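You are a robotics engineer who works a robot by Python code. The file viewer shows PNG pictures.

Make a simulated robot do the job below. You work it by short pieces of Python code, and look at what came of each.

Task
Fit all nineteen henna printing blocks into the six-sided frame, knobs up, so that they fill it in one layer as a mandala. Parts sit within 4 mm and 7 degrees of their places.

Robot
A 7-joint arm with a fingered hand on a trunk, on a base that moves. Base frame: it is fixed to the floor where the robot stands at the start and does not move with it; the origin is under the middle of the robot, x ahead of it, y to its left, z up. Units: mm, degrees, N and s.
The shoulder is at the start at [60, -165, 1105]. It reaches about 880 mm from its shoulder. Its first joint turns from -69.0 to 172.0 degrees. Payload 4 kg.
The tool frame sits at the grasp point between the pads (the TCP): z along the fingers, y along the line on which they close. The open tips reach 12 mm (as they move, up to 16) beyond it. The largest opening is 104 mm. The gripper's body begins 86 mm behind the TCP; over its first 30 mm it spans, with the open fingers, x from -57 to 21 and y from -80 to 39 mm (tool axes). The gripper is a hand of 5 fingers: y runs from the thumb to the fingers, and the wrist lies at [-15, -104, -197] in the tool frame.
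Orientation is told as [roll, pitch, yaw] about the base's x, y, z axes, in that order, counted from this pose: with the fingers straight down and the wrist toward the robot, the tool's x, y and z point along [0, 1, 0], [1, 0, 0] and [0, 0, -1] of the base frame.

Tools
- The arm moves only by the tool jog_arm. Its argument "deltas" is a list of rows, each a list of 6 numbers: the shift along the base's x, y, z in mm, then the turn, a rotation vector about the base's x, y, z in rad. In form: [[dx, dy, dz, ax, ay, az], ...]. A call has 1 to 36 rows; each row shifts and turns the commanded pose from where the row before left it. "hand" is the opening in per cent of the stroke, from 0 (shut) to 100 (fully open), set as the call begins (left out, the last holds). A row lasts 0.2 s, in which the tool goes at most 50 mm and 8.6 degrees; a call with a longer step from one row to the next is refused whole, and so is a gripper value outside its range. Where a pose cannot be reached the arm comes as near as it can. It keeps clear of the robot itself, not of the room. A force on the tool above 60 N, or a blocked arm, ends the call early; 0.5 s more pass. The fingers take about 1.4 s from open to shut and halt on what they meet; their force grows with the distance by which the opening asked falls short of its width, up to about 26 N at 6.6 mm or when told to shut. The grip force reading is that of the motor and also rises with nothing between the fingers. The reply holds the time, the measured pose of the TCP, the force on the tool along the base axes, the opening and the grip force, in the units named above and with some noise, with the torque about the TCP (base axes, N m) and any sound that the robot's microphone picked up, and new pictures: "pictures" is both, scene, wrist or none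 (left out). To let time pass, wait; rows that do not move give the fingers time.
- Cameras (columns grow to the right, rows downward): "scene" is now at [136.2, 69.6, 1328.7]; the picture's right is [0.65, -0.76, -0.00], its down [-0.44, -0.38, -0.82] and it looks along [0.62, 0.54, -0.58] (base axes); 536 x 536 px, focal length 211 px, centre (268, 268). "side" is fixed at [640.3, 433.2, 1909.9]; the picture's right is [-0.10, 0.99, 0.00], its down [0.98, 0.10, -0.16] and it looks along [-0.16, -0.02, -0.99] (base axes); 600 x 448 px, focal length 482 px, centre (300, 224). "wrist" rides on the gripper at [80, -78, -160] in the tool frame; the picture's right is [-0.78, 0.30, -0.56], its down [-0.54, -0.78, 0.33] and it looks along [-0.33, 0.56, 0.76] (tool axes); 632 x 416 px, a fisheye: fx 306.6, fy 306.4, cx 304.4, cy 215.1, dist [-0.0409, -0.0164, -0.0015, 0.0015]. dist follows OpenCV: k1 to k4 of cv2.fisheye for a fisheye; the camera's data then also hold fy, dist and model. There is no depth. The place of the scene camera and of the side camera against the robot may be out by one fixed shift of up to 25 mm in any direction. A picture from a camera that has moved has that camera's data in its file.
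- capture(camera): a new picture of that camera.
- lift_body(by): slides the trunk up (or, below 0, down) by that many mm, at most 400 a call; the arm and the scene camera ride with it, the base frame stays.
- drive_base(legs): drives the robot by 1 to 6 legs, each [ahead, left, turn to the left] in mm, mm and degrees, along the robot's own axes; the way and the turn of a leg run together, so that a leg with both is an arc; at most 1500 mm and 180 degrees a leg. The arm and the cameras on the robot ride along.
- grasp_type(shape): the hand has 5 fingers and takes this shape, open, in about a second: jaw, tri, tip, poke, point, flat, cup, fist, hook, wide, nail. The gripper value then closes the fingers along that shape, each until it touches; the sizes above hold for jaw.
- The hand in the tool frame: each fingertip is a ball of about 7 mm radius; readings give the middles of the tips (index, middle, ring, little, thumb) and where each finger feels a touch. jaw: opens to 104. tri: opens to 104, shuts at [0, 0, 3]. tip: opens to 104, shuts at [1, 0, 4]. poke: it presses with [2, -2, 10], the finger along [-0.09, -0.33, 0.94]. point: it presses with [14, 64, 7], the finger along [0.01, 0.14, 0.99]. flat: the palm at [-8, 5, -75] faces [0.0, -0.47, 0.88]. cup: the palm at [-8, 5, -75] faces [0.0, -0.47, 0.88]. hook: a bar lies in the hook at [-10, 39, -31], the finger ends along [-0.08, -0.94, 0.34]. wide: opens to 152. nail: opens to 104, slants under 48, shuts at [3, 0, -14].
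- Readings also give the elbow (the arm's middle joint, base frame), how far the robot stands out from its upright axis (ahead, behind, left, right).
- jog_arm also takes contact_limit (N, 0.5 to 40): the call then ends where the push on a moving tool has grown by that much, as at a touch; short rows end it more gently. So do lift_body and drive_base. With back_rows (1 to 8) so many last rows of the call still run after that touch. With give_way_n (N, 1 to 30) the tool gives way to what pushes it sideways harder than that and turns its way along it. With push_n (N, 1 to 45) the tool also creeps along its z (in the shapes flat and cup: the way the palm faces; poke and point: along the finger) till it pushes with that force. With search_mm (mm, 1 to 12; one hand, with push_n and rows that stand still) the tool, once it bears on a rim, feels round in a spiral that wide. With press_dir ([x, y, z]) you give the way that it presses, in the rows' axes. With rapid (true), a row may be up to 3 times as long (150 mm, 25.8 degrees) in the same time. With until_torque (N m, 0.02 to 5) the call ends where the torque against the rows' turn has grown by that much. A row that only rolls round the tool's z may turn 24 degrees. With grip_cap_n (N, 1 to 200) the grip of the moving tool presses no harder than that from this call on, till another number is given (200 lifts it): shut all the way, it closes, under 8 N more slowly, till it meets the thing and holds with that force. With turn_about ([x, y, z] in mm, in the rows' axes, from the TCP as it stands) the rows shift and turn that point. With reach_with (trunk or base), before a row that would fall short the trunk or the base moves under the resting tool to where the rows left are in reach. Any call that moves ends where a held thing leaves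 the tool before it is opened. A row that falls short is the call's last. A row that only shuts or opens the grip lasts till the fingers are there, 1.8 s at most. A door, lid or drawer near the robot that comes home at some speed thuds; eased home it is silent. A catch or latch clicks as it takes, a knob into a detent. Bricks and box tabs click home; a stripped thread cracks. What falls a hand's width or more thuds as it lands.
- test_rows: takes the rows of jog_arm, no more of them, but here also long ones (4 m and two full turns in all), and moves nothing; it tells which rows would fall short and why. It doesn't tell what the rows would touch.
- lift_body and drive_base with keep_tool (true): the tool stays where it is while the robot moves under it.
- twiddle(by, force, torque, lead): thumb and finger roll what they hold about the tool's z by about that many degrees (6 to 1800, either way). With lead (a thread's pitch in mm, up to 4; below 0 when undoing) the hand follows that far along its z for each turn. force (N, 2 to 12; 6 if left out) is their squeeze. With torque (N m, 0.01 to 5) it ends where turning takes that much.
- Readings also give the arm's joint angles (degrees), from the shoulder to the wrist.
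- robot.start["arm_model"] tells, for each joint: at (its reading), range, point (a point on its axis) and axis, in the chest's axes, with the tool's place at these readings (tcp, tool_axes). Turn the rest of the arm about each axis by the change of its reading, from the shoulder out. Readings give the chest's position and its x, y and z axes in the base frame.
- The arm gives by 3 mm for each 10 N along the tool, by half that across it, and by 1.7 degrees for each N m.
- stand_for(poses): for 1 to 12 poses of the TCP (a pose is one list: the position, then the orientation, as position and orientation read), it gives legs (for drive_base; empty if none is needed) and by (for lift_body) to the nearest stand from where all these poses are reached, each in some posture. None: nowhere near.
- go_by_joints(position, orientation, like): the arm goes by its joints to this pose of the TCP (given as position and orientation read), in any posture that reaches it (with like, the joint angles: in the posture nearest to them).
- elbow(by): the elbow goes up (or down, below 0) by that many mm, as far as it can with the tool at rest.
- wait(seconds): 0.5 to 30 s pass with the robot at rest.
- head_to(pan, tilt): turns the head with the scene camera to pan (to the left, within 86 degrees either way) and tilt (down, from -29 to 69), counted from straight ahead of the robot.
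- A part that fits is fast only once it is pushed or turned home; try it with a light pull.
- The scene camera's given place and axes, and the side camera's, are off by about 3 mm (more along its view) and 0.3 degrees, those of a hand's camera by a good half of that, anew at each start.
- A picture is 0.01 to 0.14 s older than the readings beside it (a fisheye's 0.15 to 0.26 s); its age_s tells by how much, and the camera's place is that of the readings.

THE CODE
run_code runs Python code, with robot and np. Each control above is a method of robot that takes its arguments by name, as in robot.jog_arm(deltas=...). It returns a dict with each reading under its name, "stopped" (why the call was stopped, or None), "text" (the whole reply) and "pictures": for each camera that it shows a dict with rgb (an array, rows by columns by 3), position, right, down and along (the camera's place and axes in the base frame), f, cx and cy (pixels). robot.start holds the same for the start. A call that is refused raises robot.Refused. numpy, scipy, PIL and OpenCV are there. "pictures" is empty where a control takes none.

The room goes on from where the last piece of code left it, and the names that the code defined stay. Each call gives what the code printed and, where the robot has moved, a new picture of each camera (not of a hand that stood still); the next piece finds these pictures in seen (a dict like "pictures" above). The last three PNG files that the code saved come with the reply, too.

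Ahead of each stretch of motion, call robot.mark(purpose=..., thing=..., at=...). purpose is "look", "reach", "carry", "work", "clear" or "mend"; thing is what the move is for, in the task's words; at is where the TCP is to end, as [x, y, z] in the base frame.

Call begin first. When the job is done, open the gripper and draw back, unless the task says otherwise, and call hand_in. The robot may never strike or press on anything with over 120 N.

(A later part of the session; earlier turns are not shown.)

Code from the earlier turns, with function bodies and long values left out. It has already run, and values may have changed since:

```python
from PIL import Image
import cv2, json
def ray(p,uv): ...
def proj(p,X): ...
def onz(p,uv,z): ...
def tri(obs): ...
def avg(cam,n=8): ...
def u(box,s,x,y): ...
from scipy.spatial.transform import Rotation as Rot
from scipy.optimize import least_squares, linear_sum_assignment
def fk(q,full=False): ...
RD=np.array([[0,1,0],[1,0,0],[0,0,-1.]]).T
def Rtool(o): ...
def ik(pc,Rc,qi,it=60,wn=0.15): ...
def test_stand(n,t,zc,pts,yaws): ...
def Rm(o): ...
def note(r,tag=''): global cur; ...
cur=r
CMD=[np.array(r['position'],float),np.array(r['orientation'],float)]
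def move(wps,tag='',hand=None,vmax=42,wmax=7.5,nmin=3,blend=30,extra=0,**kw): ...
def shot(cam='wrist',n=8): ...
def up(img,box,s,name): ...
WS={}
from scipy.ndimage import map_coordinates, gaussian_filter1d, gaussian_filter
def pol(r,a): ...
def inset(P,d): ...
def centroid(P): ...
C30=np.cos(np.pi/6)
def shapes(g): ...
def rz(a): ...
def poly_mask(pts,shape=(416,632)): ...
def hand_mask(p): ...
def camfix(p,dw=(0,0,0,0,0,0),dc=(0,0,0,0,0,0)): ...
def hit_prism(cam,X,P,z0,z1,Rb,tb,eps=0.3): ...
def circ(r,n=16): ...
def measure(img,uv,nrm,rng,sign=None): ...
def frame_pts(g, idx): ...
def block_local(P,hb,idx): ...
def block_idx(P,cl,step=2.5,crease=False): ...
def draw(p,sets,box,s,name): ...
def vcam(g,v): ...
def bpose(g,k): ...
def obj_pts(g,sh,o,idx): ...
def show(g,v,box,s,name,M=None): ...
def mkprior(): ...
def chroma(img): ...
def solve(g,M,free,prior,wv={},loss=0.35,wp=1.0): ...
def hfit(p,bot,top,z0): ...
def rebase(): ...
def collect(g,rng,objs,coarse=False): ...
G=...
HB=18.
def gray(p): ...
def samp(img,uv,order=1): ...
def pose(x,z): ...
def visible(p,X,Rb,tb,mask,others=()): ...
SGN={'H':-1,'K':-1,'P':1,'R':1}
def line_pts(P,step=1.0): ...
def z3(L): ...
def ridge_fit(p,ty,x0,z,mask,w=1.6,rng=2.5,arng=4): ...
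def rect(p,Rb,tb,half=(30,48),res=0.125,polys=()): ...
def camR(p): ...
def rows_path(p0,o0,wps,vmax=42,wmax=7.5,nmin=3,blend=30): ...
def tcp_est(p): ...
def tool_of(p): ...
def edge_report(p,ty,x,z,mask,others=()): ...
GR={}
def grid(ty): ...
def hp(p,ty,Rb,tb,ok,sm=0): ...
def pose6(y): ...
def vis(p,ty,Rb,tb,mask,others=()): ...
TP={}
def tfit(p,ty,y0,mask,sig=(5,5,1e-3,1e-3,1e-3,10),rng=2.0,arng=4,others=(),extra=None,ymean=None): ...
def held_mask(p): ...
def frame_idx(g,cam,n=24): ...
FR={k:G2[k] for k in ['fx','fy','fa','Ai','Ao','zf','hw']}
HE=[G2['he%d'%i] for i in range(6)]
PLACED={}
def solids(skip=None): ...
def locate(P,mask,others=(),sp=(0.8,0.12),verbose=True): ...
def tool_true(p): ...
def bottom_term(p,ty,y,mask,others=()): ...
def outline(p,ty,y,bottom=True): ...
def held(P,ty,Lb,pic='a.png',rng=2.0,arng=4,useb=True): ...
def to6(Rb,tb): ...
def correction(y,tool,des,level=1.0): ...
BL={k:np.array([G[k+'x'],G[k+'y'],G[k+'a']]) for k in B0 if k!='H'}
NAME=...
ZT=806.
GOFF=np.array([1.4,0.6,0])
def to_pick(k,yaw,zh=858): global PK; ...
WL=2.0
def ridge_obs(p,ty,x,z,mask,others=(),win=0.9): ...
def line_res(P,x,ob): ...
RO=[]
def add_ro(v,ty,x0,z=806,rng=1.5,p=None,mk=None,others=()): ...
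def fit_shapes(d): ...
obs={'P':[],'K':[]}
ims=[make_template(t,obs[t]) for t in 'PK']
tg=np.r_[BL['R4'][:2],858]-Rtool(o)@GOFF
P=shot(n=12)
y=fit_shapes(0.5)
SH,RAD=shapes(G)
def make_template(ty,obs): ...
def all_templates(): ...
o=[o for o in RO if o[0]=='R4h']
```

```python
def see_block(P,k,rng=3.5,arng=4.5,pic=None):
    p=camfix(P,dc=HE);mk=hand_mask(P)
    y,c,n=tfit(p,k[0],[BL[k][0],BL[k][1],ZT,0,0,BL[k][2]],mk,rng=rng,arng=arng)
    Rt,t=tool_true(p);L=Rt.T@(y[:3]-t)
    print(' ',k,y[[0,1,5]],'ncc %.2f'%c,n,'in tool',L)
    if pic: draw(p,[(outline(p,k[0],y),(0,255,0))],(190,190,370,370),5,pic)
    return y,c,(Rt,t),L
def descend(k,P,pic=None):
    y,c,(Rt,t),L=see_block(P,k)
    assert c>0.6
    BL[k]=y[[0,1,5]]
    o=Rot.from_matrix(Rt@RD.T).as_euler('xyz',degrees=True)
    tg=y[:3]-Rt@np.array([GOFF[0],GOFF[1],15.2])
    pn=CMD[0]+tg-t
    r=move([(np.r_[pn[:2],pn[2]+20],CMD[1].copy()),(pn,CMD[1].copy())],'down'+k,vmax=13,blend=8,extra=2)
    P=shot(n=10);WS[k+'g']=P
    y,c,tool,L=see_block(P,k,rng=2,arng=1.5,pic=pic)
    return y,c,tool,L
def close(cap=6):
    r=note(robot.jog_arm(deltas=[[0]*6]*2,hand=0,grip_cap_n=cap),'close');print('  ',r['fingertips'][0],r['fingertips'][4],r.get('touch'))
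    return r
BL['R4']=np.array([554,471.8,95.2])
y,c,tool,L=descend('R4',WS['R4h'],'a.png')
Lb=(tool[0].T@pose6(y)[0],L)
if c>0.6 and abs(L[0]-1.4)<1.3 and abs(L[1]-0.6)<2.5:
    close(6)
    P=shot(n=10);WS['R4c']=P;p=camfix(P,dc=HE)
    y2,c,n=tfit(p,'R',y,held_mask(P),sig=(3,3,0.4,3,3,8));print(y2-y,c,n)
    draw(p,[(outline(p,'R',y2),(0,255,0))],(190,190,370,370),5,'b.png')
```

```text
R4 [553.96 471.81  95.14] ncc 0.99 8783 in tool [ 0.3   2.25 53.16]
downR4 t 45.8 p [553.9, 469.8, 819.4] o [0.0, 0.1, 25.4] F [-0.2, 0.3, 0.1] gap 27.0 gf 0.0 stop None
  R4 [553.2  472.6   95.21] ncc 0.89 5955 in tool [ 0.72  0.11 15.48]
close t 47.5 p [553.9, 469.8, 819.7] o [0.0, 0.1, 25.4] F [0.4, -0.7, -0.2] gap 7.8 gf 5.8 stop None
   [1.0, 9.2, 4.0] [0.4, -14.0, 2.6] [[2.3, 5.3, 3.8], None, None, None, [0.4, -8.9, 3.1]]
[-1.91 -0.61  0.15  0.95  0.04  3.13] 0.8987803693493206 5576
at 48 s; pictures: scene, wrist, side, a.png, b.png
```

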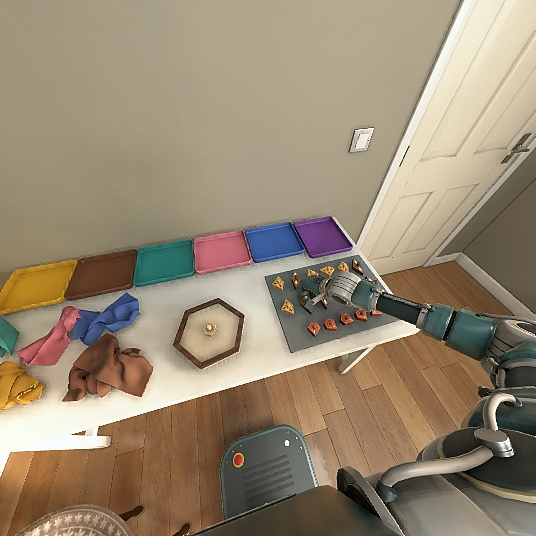

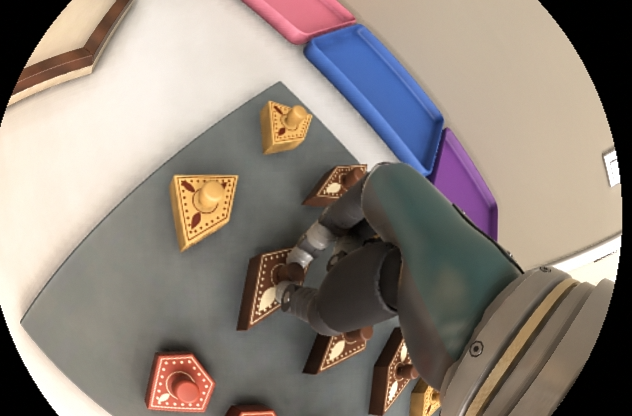

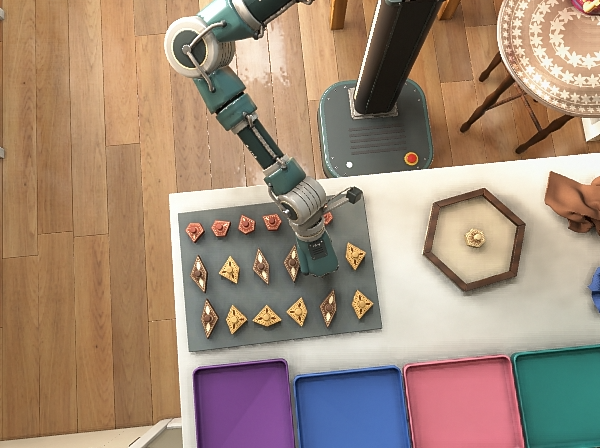

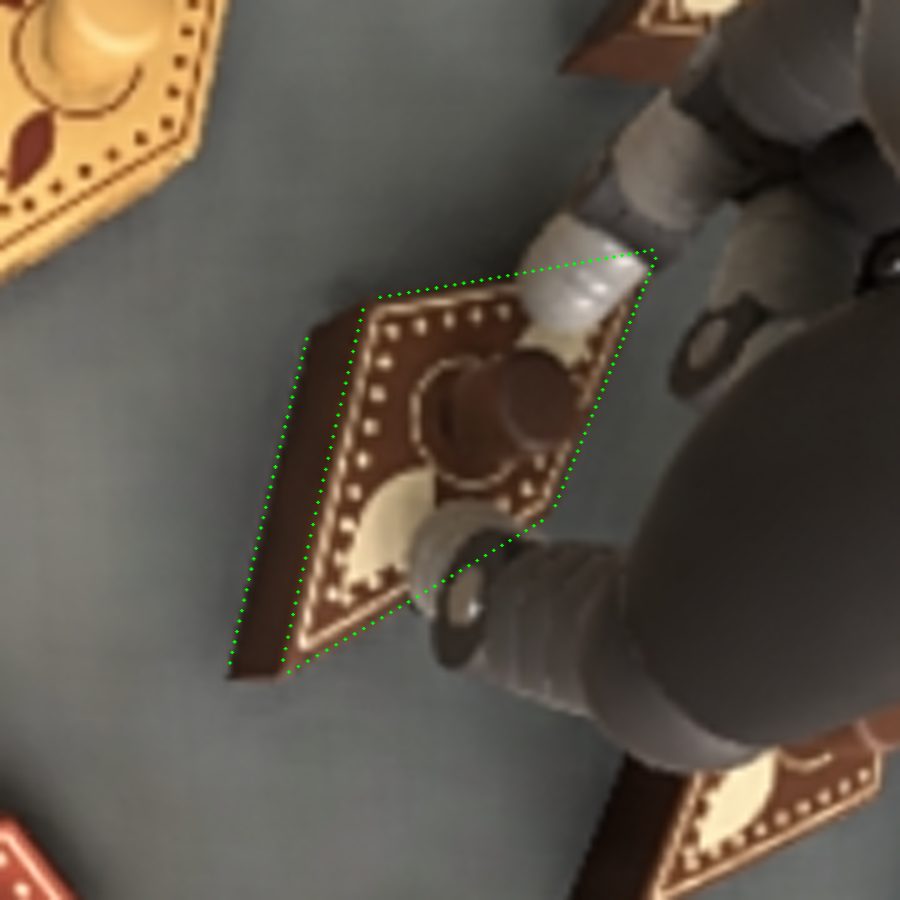

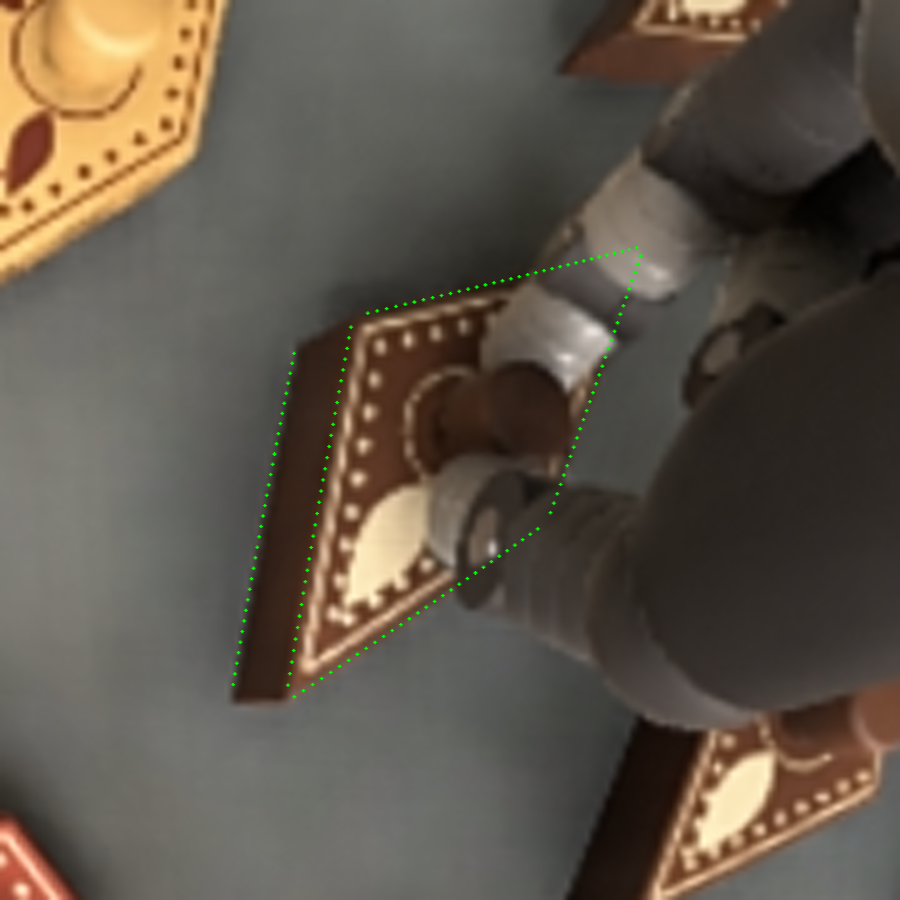

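```python
PREF=WS['H6'];REFT=proj(PREF,PREF['tcp']+np.array(PREF['tips'])[[0,4]]@Rtool(PREF['ori']).T)
def held_mask(p):
    t=np.array(p['tips'])[[0,4]];di,db=proj(PREF,PREF['tcp']+t@Rtool(PREF['ori']).T)-REFT
    A=lambda pts,d,f=1:[np.array(q)+f*d for q in pts]
    pts=[(632,416),(632,270),(600,262),(520,262),(455,198),(400,158),(372,160),(333,184)]+A([(329,200)],di,.4)+A([(316,210),(304,223),(294,233),(293,242),(285,251),(285,259),(304,267),(317,255)],di)+[(328,244),(332,262)]+A([(321,279)],db,.7)+A([(303,278),(296,274),(283,274),(275,282),(274,297),(281,309),(309,320)],db)+[(320,338),(335,342),(365,334),(394,322),(405,365),(438,394),(436,416)]
    m=poly_mask(pts)
    dark=(p['rgb'].max(2)<6).astype(np.uint8); dark=cv2.dilate(cv2.morphologyEx(dark,cv2.MORPH_OPEN,np.ones((7,7),np.uint8)),np.ones((9,9),np.uint8))
    m=m|dark; m[:3]=1;m[-3:]=1;m[:,:3]=1;m[:,-3:]=1
    return m>0
ZP=808.6
def slot(ty,th,dr=0,dz=0,dt=0):
    a=FR['fa']+th
    return np.r_[np.array([FR['fx'],FR['fy']])+pol(RAD[ty]+dr,a)+pol(dt,a+90),ZP+dz,0,0,a]
def carry(k,Lb,des,zc=882):
    Rd,td=pose6(des);Rt=Rd@Lb[0].T
    yaw=Rot.from_matrix(Rt@RD.T).as_euler('xyz',degrees=True)[2];o=np.array([0,0,yaw]);t=td-Rtool(o)@Lb[1]
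    c=np.array(cur['position'],float)+[0,0,1.0];CMD[0]=c.copy();o0=CMD[1].copy()
    robot.mark(purpose='carry',thing=NAME[k[0]],at=[float(t[0]),float(t[1]),823.])
    print('  place yaw',round(yaw,1))
    r=move([(np.r_[c[:2],zc],o0),(np.r_[t[:2],zc],o),(t,o)],'carry'+k,blend=30,extra=2)
    P=shot(n=12);WS[k+'p0']=P;return P
def err(y,des):
    e=y-des;e[5]=(e[5]+180)%360-180;rt=rz(des[5])[:2,:2].T@e[:2]
    print('  ERR radial %.2f tang %.2f z %.2f tilt %.1f %.1f yaw %.2f'%(rt[0],rt[1],e[2],e[3],e[4],e[5]));return np.r_[rt,e[2:]]
Rt,t=tool_true(p);Rb,tb=pose6(y2);Lb=(Rt.T@Rb,Rt.T@(tb-t))
P=carry('R4',Lb,slot('R',60,-2.5,17))
p,y,tool,Lb=held(P,'R',Lb)
err(y,slot('R',60))
print(cur['fingertips'][0],cur['fingertips'][4],cur.get('touch'))
mk=held_mask(P);im=P['rgb'].copy(); im[mk]=im[mk]*0.7+[0,0,60]; up(im,(220,200,360,350),6,'b.png')
```

```text
place yaw 39.4
carryR4 t 51.7 p [438.1, 890.1, 841.3] o [0.1, -0.1, 39.5] F [0.6, 0.6, 1.2] gap 7.8 gf 5.8 stop None
  cam corr [-0.82  0.   -0.16  0.03  0.08 -0.06] n 87 mad 0.09
  top only [435.45 890.1  826.    -0.41   0.13 112.32] 0.9 5052
  +bottom  [435.47 890.09 826.04  -0.63  -0.16 112.3 ] 0.9 5041 32
  in tool [ 1.06 -1.9  15.7 ] tool [437.58 890.46 841.75]
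  ERR radial -0.79 tang 0.86 z 17.44 tilt -0.6 -0.2 yaw -0.18
[1.1, 10.0, 4.7] [0.4, -14.0, 2.6] [[2.3, 5.4, 3.3], None, None, None, [0.7, -9.0, 3.1]]
at 52 s; pictures: scene, wrist, side, a.png, b.png
```

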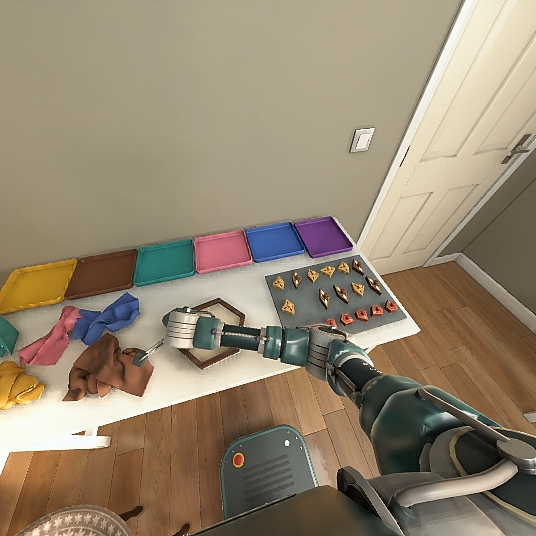

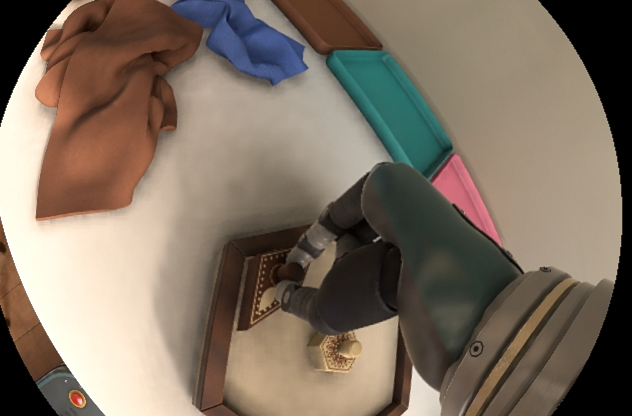

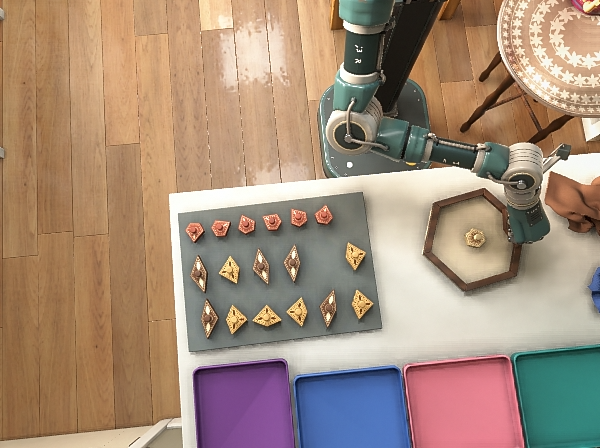

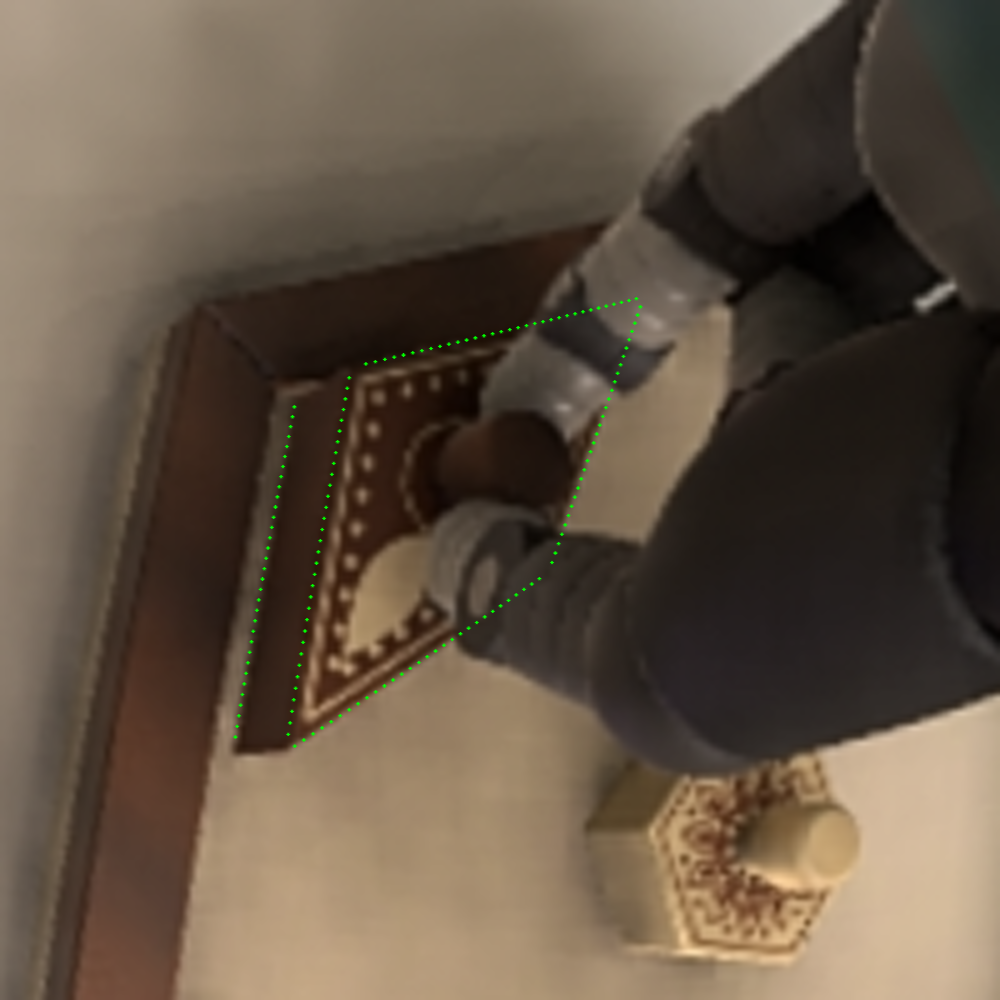

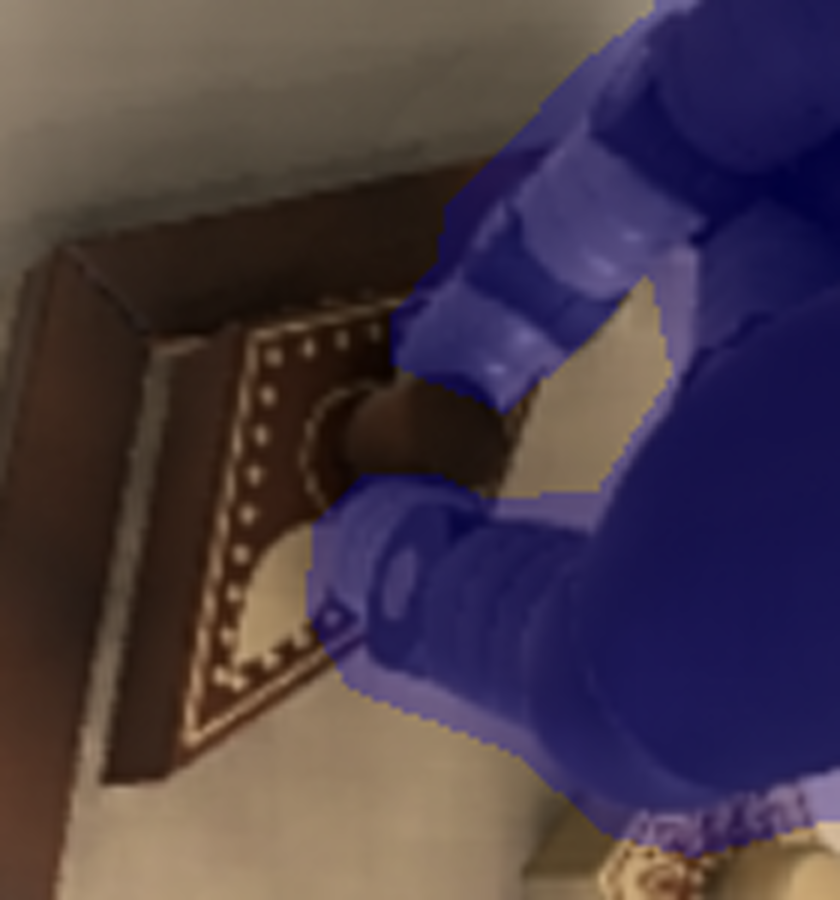

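```python
def dbg(p,name,box=(100,130,440,416),s=3,extra=()):
    sets=[(p['dbg'][0],(0,255,0)),(p['dbg'][1],(255,0,255))]+[(outline(p,k[0],y,False),(0,255,255)) for k,y in PLACED.items()]+list(extra)
    draw(p,sets,box,s,name)
print(tfit(p,'H',PLACED['H'],held_mask(P),rng=1.5,arng=2))
dbg(p,'b.png')
des=slot('R',60,-2.0,2.0)
pn,on=correction(y,tool,des,level=0.5)
r=move([(np.r_[pn[:2],pn[2]+11],on),(pn,on)],'lowR4',vmax=5,blend=2,extra=2,contact_limit=3)
P=shot(n=12);WS['R4p1']=P
p,y,tool,Lb=held(P,'R',Lb,rng=1,arng=1.5)
err(y,slot('R',60))
print(tfit(p,'H',PLACED['H'],held_mask(P),rng=1.5,arng=2))
```

```text
(array([467.67, 813.18, 808.8 ,   0.  ,   0.  ,  -8.66]), 0.8204219414383513, 3456)
  shift [  1.28  -0.87 -15.44] turn [0.32 0.08 0.18]
lowR4 t 53.8 p [439.8, 888.8, 826.1] o [0.1, -0.1, 39.5] F [-0.1, -0.7, -0.7] gap 7.8 gf 6.3 stop None
  cam corr [-0.98  0.43  0.37  0.04  0.05 -0.04] n 92 mad 0.09
  top only [436.6  889.25 810.84  -0.82  -0.2  112.34] 0.9 5042
  in tool [ 1.04 -1.89 15.72] tool [438.71 889.6  826.57]
  ERR radial -2.01 tang 0.14 z 2.24 tilt -0.8 -0.2 yaw -0.14
(array([467.72, 813.07, 808.8 ,   0.  ,   0.  ,  -8.38]), 0.8448220924582238, 3559)
at 54 s; pictures: scene, wrist, side, b.png, a.png
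```

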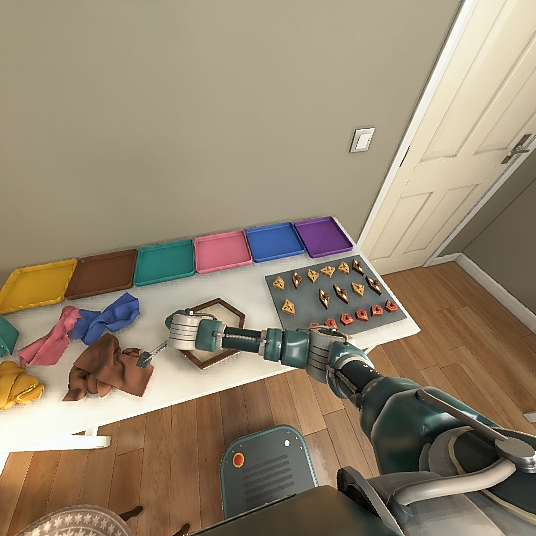

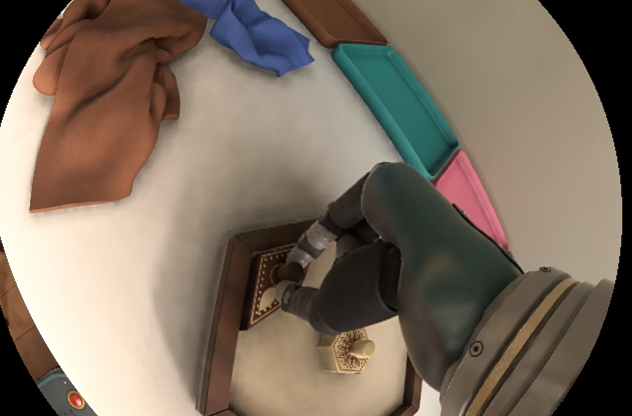

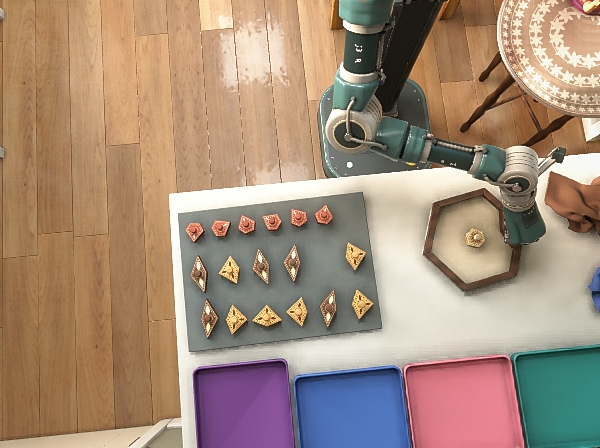

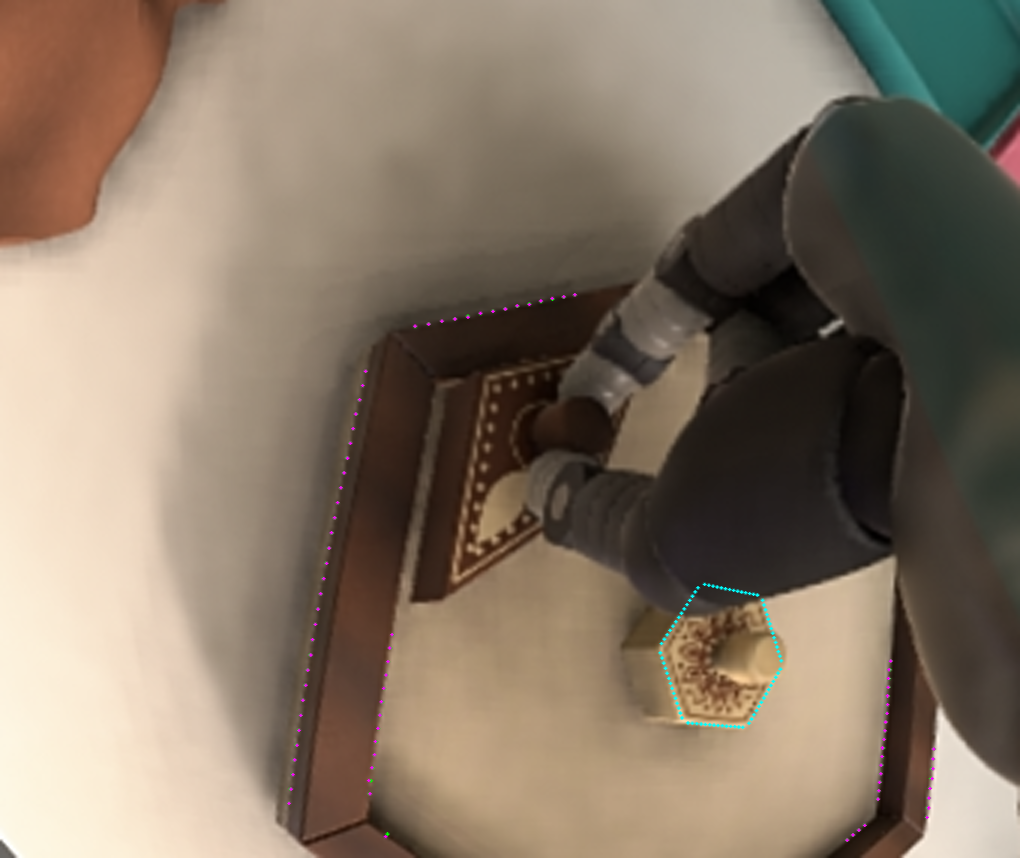

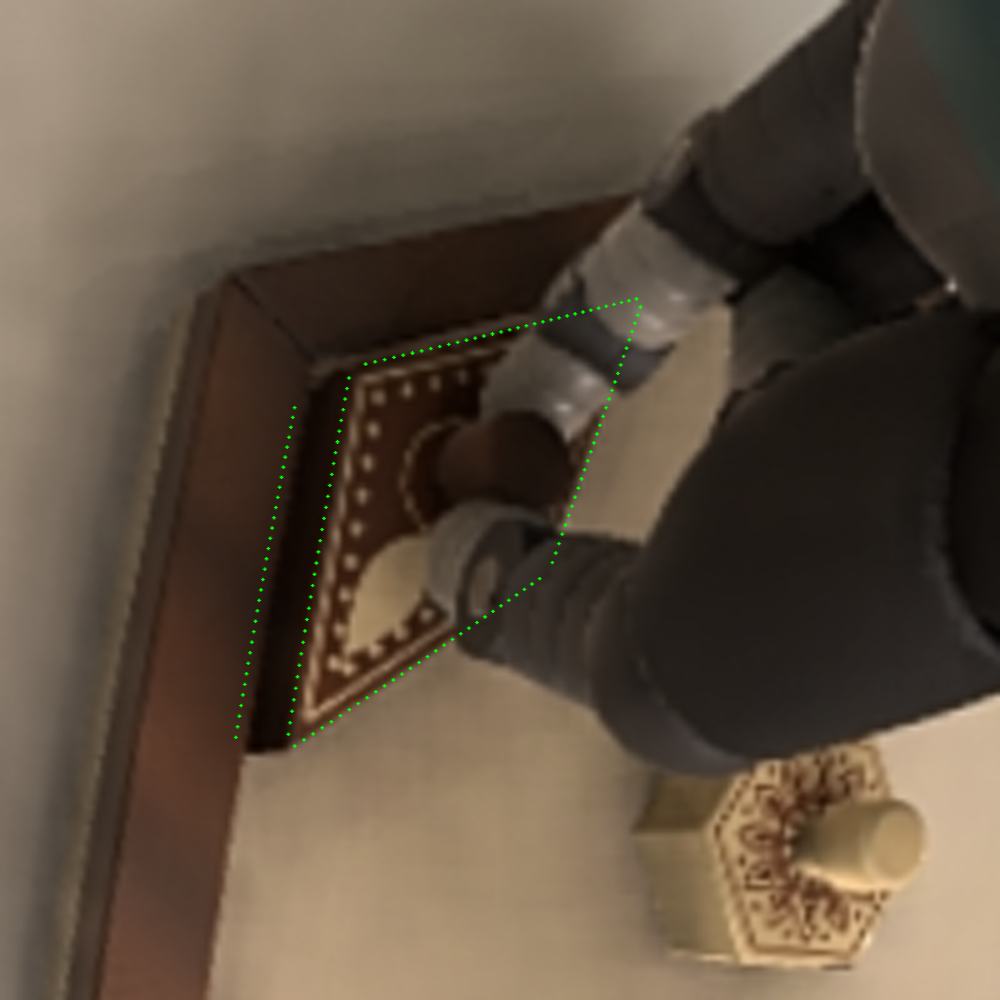

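```python
des=slot('R',60,0.7,-0.5)
pn,on=correction(y,tool,des,level=0.0)
r=move([(np.r_[pn[:2],pn[2]+1.5],on),(pn,on)],'setR4',vmax=2.5,blend=0.7,extra=2,nmin=4)
print(r.get('mean force'),cur['fingertips'][0],cur['fingertips'][4],cur.get('touch'))
P=shot(n=12);WS['R4p2']=P
p,y,tool,Lb=held(P,'R',Lb,rng=1,arng=1.5,useb=False)
e=err(y,slot('R',60))
```

```text
shift [-0.91  2.56 -2.74] turn [-0.    0.    0.14]
setR4 t 55.1 p [438.6, 890.2, 824.7] o [0.2, -0.3, 40.0] F [0.3, -0.1, 1.2] gap 7.8 gf 5.5 stop None
[0.36, -0.58, 1.06] [1.2, 9.0, 3.7] [0.4, -14.0, 2.6] [[1.4, 5.0, 3.7], None, None, None, [1.5, -8.6, 3.6]]
  cam corr [-0.36 -0.28  0.19  0.    0.05  0.  ] n 72 mad 0.12
  top only [436.   891.67 808.89   0.27  -0.35 112.82] 0.9 5051
  in tool [ 1.06 -1.78 15.67] tool [438.04 891.93 824.56]
  ERR radial 0.46 tang -0.23 z 0.29 tilt 0.3 -0.3 yaw 0.34
at 55 s; pictures: scene, wrist, side, a.png
```

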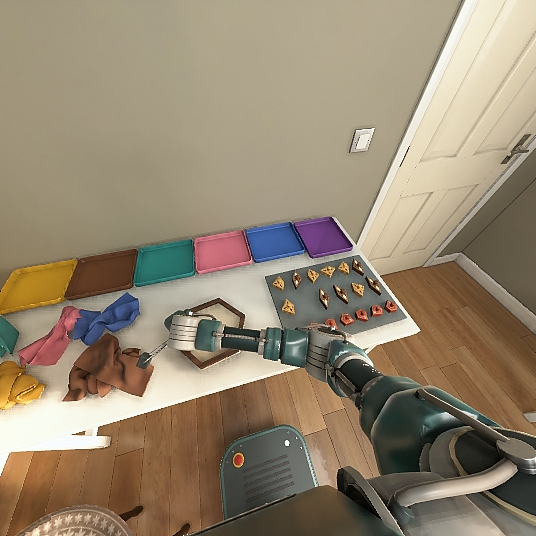

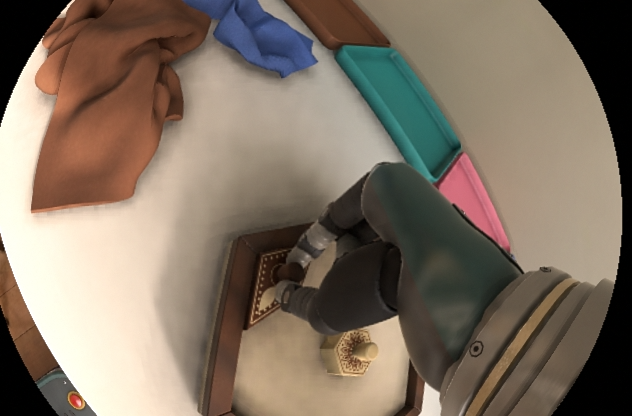

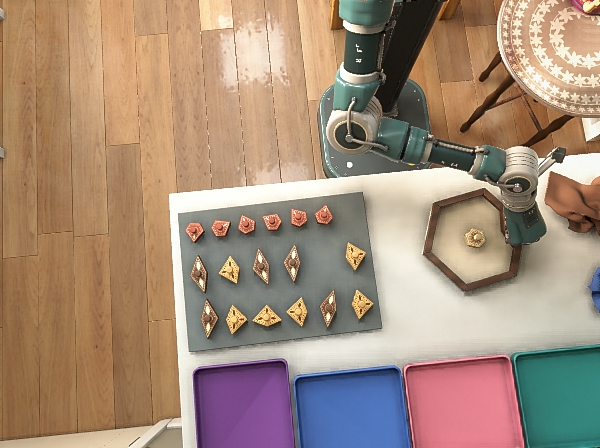

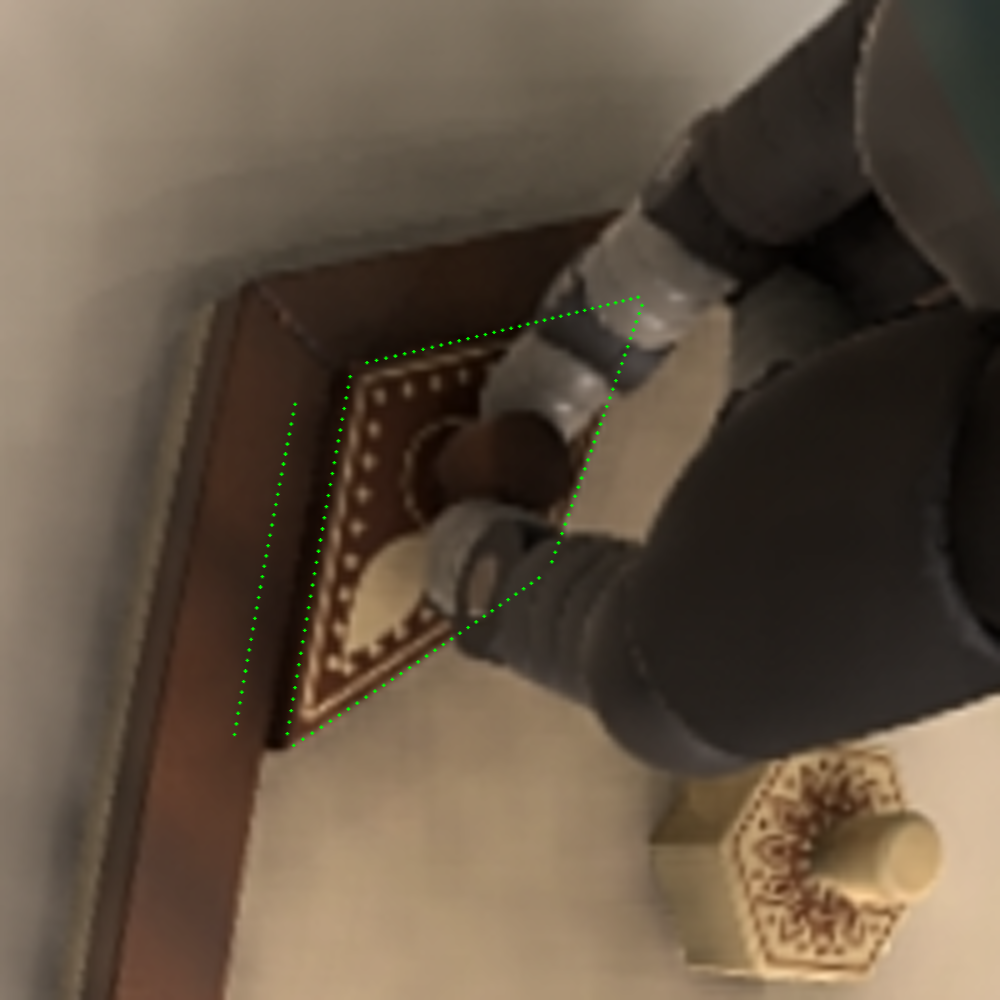

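```python
SLOT={}
def release(k,th,y,hand=23,pic='a.png'):
    robot.mark(purpose='clear',thing=NAME[k[0]],at=[float(CMD[0][0]),float(CMD[0][1]),880.])
    r=note(robot.jog_arm(deltas=[[0]*6]*2,hand=hand),'open')
    P=shot(n=12);WS[k+'r']=P;mk=hand_mask(P)
    y0=np.r_[y[:2],ZP,0,0,y[5]]
    p=locate(P,mk,solids()+[(SH[k[0]],-HB,0,*pose6(y0))])
    yy,c,n=tfit(p,k[0],y0,mk,rng=1.5,arng=3,others=solids());print('  released',yy[[0,1,5]],round(c,2),n)
    err(yy,slot(k[0],th));PLACED[k]=yy;SLOT[k]=th
    dbg(p,pic);return p
p=release('R4',60,y)
```

```text
open t 56.8 p [438.1, 890.6, 824.2] o [0.2, -0.2, 40.0] F [0.8, -0.9, -0.9] gap 23.6 gf 0.1 stop None
  cam corr [-0.43 -0.26  0.12  0.    0.06  0.02] n 71 mad 0.13
  released [436.01 891.49 112.63] 0.87 5667
  ERR radial 0.29 tang -0.17 z 0.00 tilt 0.0 0.0 yaw 0.14
at 57 s; pictures: scene, wrist, side, a.png
```

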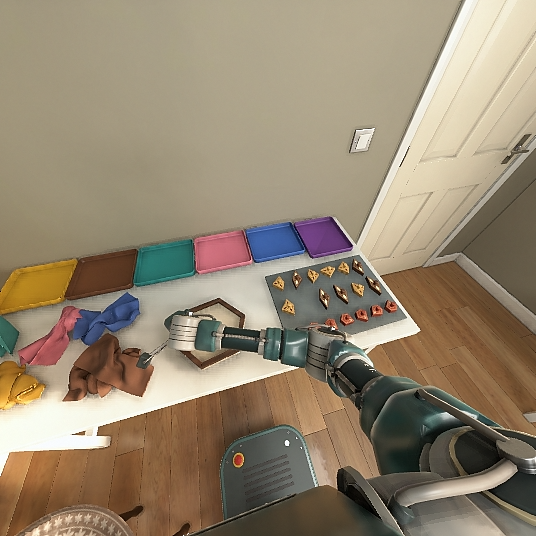

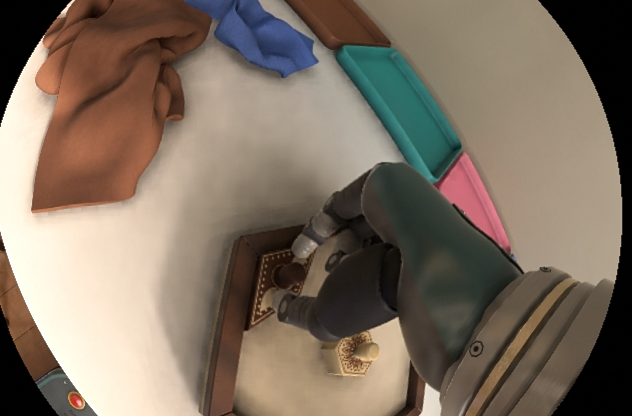

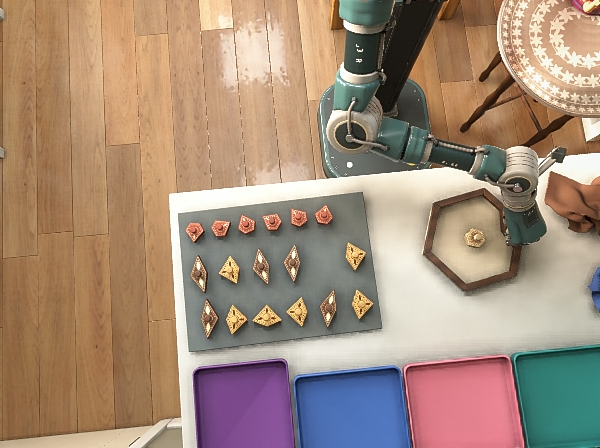

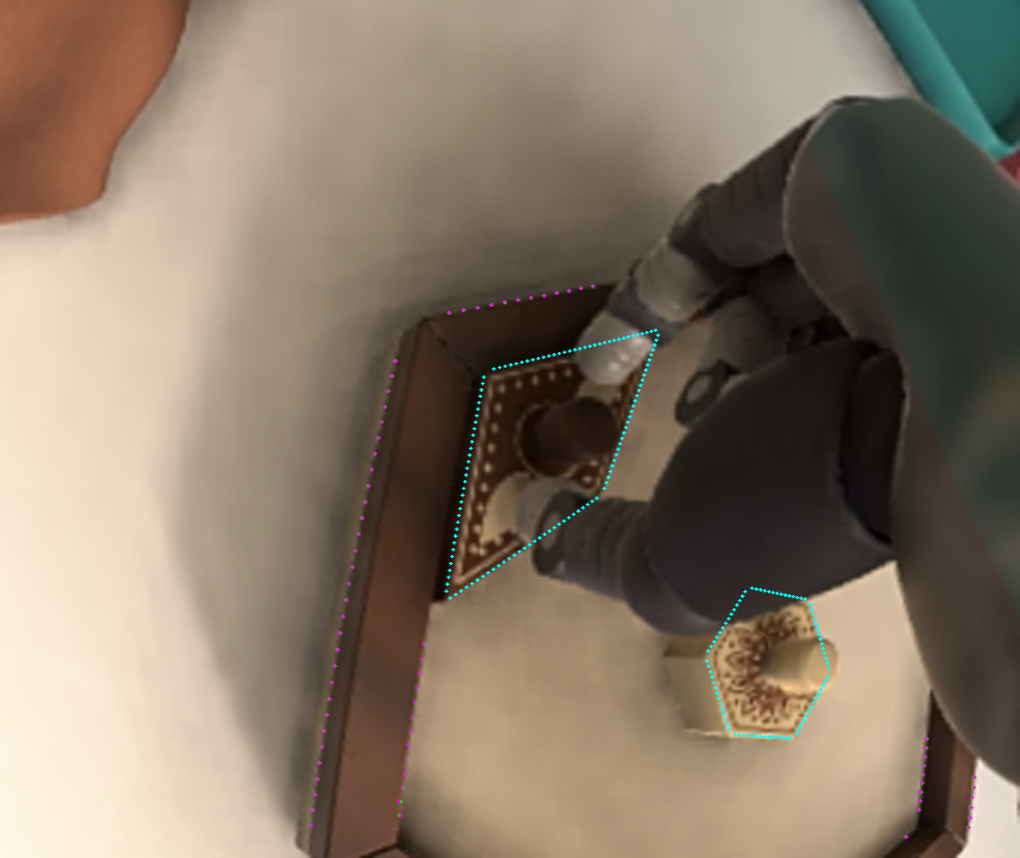

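```python
for k in ['R1','R5','R6','K1','K3','K4','K5']: BL[k]=BL[k]+[2,-0.4,0]
BL['R2']=np.array([586.1,333.1,-68]);BL['R3']=np.array([569.8,402.5,-85]);BL['K6']=np.array([645.1,566.4,99.3]);BL['K2']=np.array([537.6,541.3,109.5])
GOFF=np.array([1.3,0.0,0])
def pick(k,yaw,cap=6):
    P=to_pick(k,yaw)
    y,c,tool,L=descend(k,P,'a.png')
    if not(c>0.6 and abs(L[0]-1.3)<1.5 and abs(L[1])<2.8 and 14<L[2]<17): print('NOT CLOSED');return None
    return grip(k,y,cap)
def grip(k,y,cap=6):
    r=close(cap)
    P=shot(n=10);WS[k+'c']=P;p=camfix(P,dc=HE)
    y2,c,n=tfit(p,k[0],y,held_mask(P),sig=(3,3,0.4,3,3,8),rng=3,arng=6);print('  on closing',y2-y,round(c,2),n)
    draw(p,[(outline(p,k[0],y2),(0,255,0))],(190,190,370,370),4,'a.png')
    assert c>0.6
    Rt,t=tool_true(p);Rb,tb=pose6(y2);return (Rt.T@Rb,Rt.T@(tb-t))
Lb=pick('R6',52)
```

```text
hoverR6 t 60.8 p [661.4, 494.0, 857.0] o [0.1, 0.0, 51.8] F [0.1, 0.6, -0.2] gap 23.7 gf 0.0 stop None
  R6 [659.83 495.54 -93.85] ncc 0.92 8635 in tool [ 0.72 -0.84 52.03]
downR6 t 62.8 p [661.9, 491.9, 821.7] o [0.1, 0.0, 51.8] F [0.1, 0.2, 0.3] gap 23.7 gf 0.1 stop None
  R6 [660.91 496.1  -93.89] ncc 0.86 7389 in tool [ 1.19 -0.04 15.71]
close t 64.3 p [662.1, 492.2, 821.9] o [0.1, 0.0, 51.9] F [0.2, -0.4, 0.6] gap 5.0 gf 5.9 stop None
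   [2.3, 10.3, 4.9] [-0.1, -12.9, 3.6] [[0.6, 5.7, 4.8], None, None, None, [0.4, -6.3, 4.3]]
  on closing [-0.49  0.12  0.1   0.07 -0.05  2.19] 0.9 6262
at 64 s; pictures: scene, wrist, side, a.png
```

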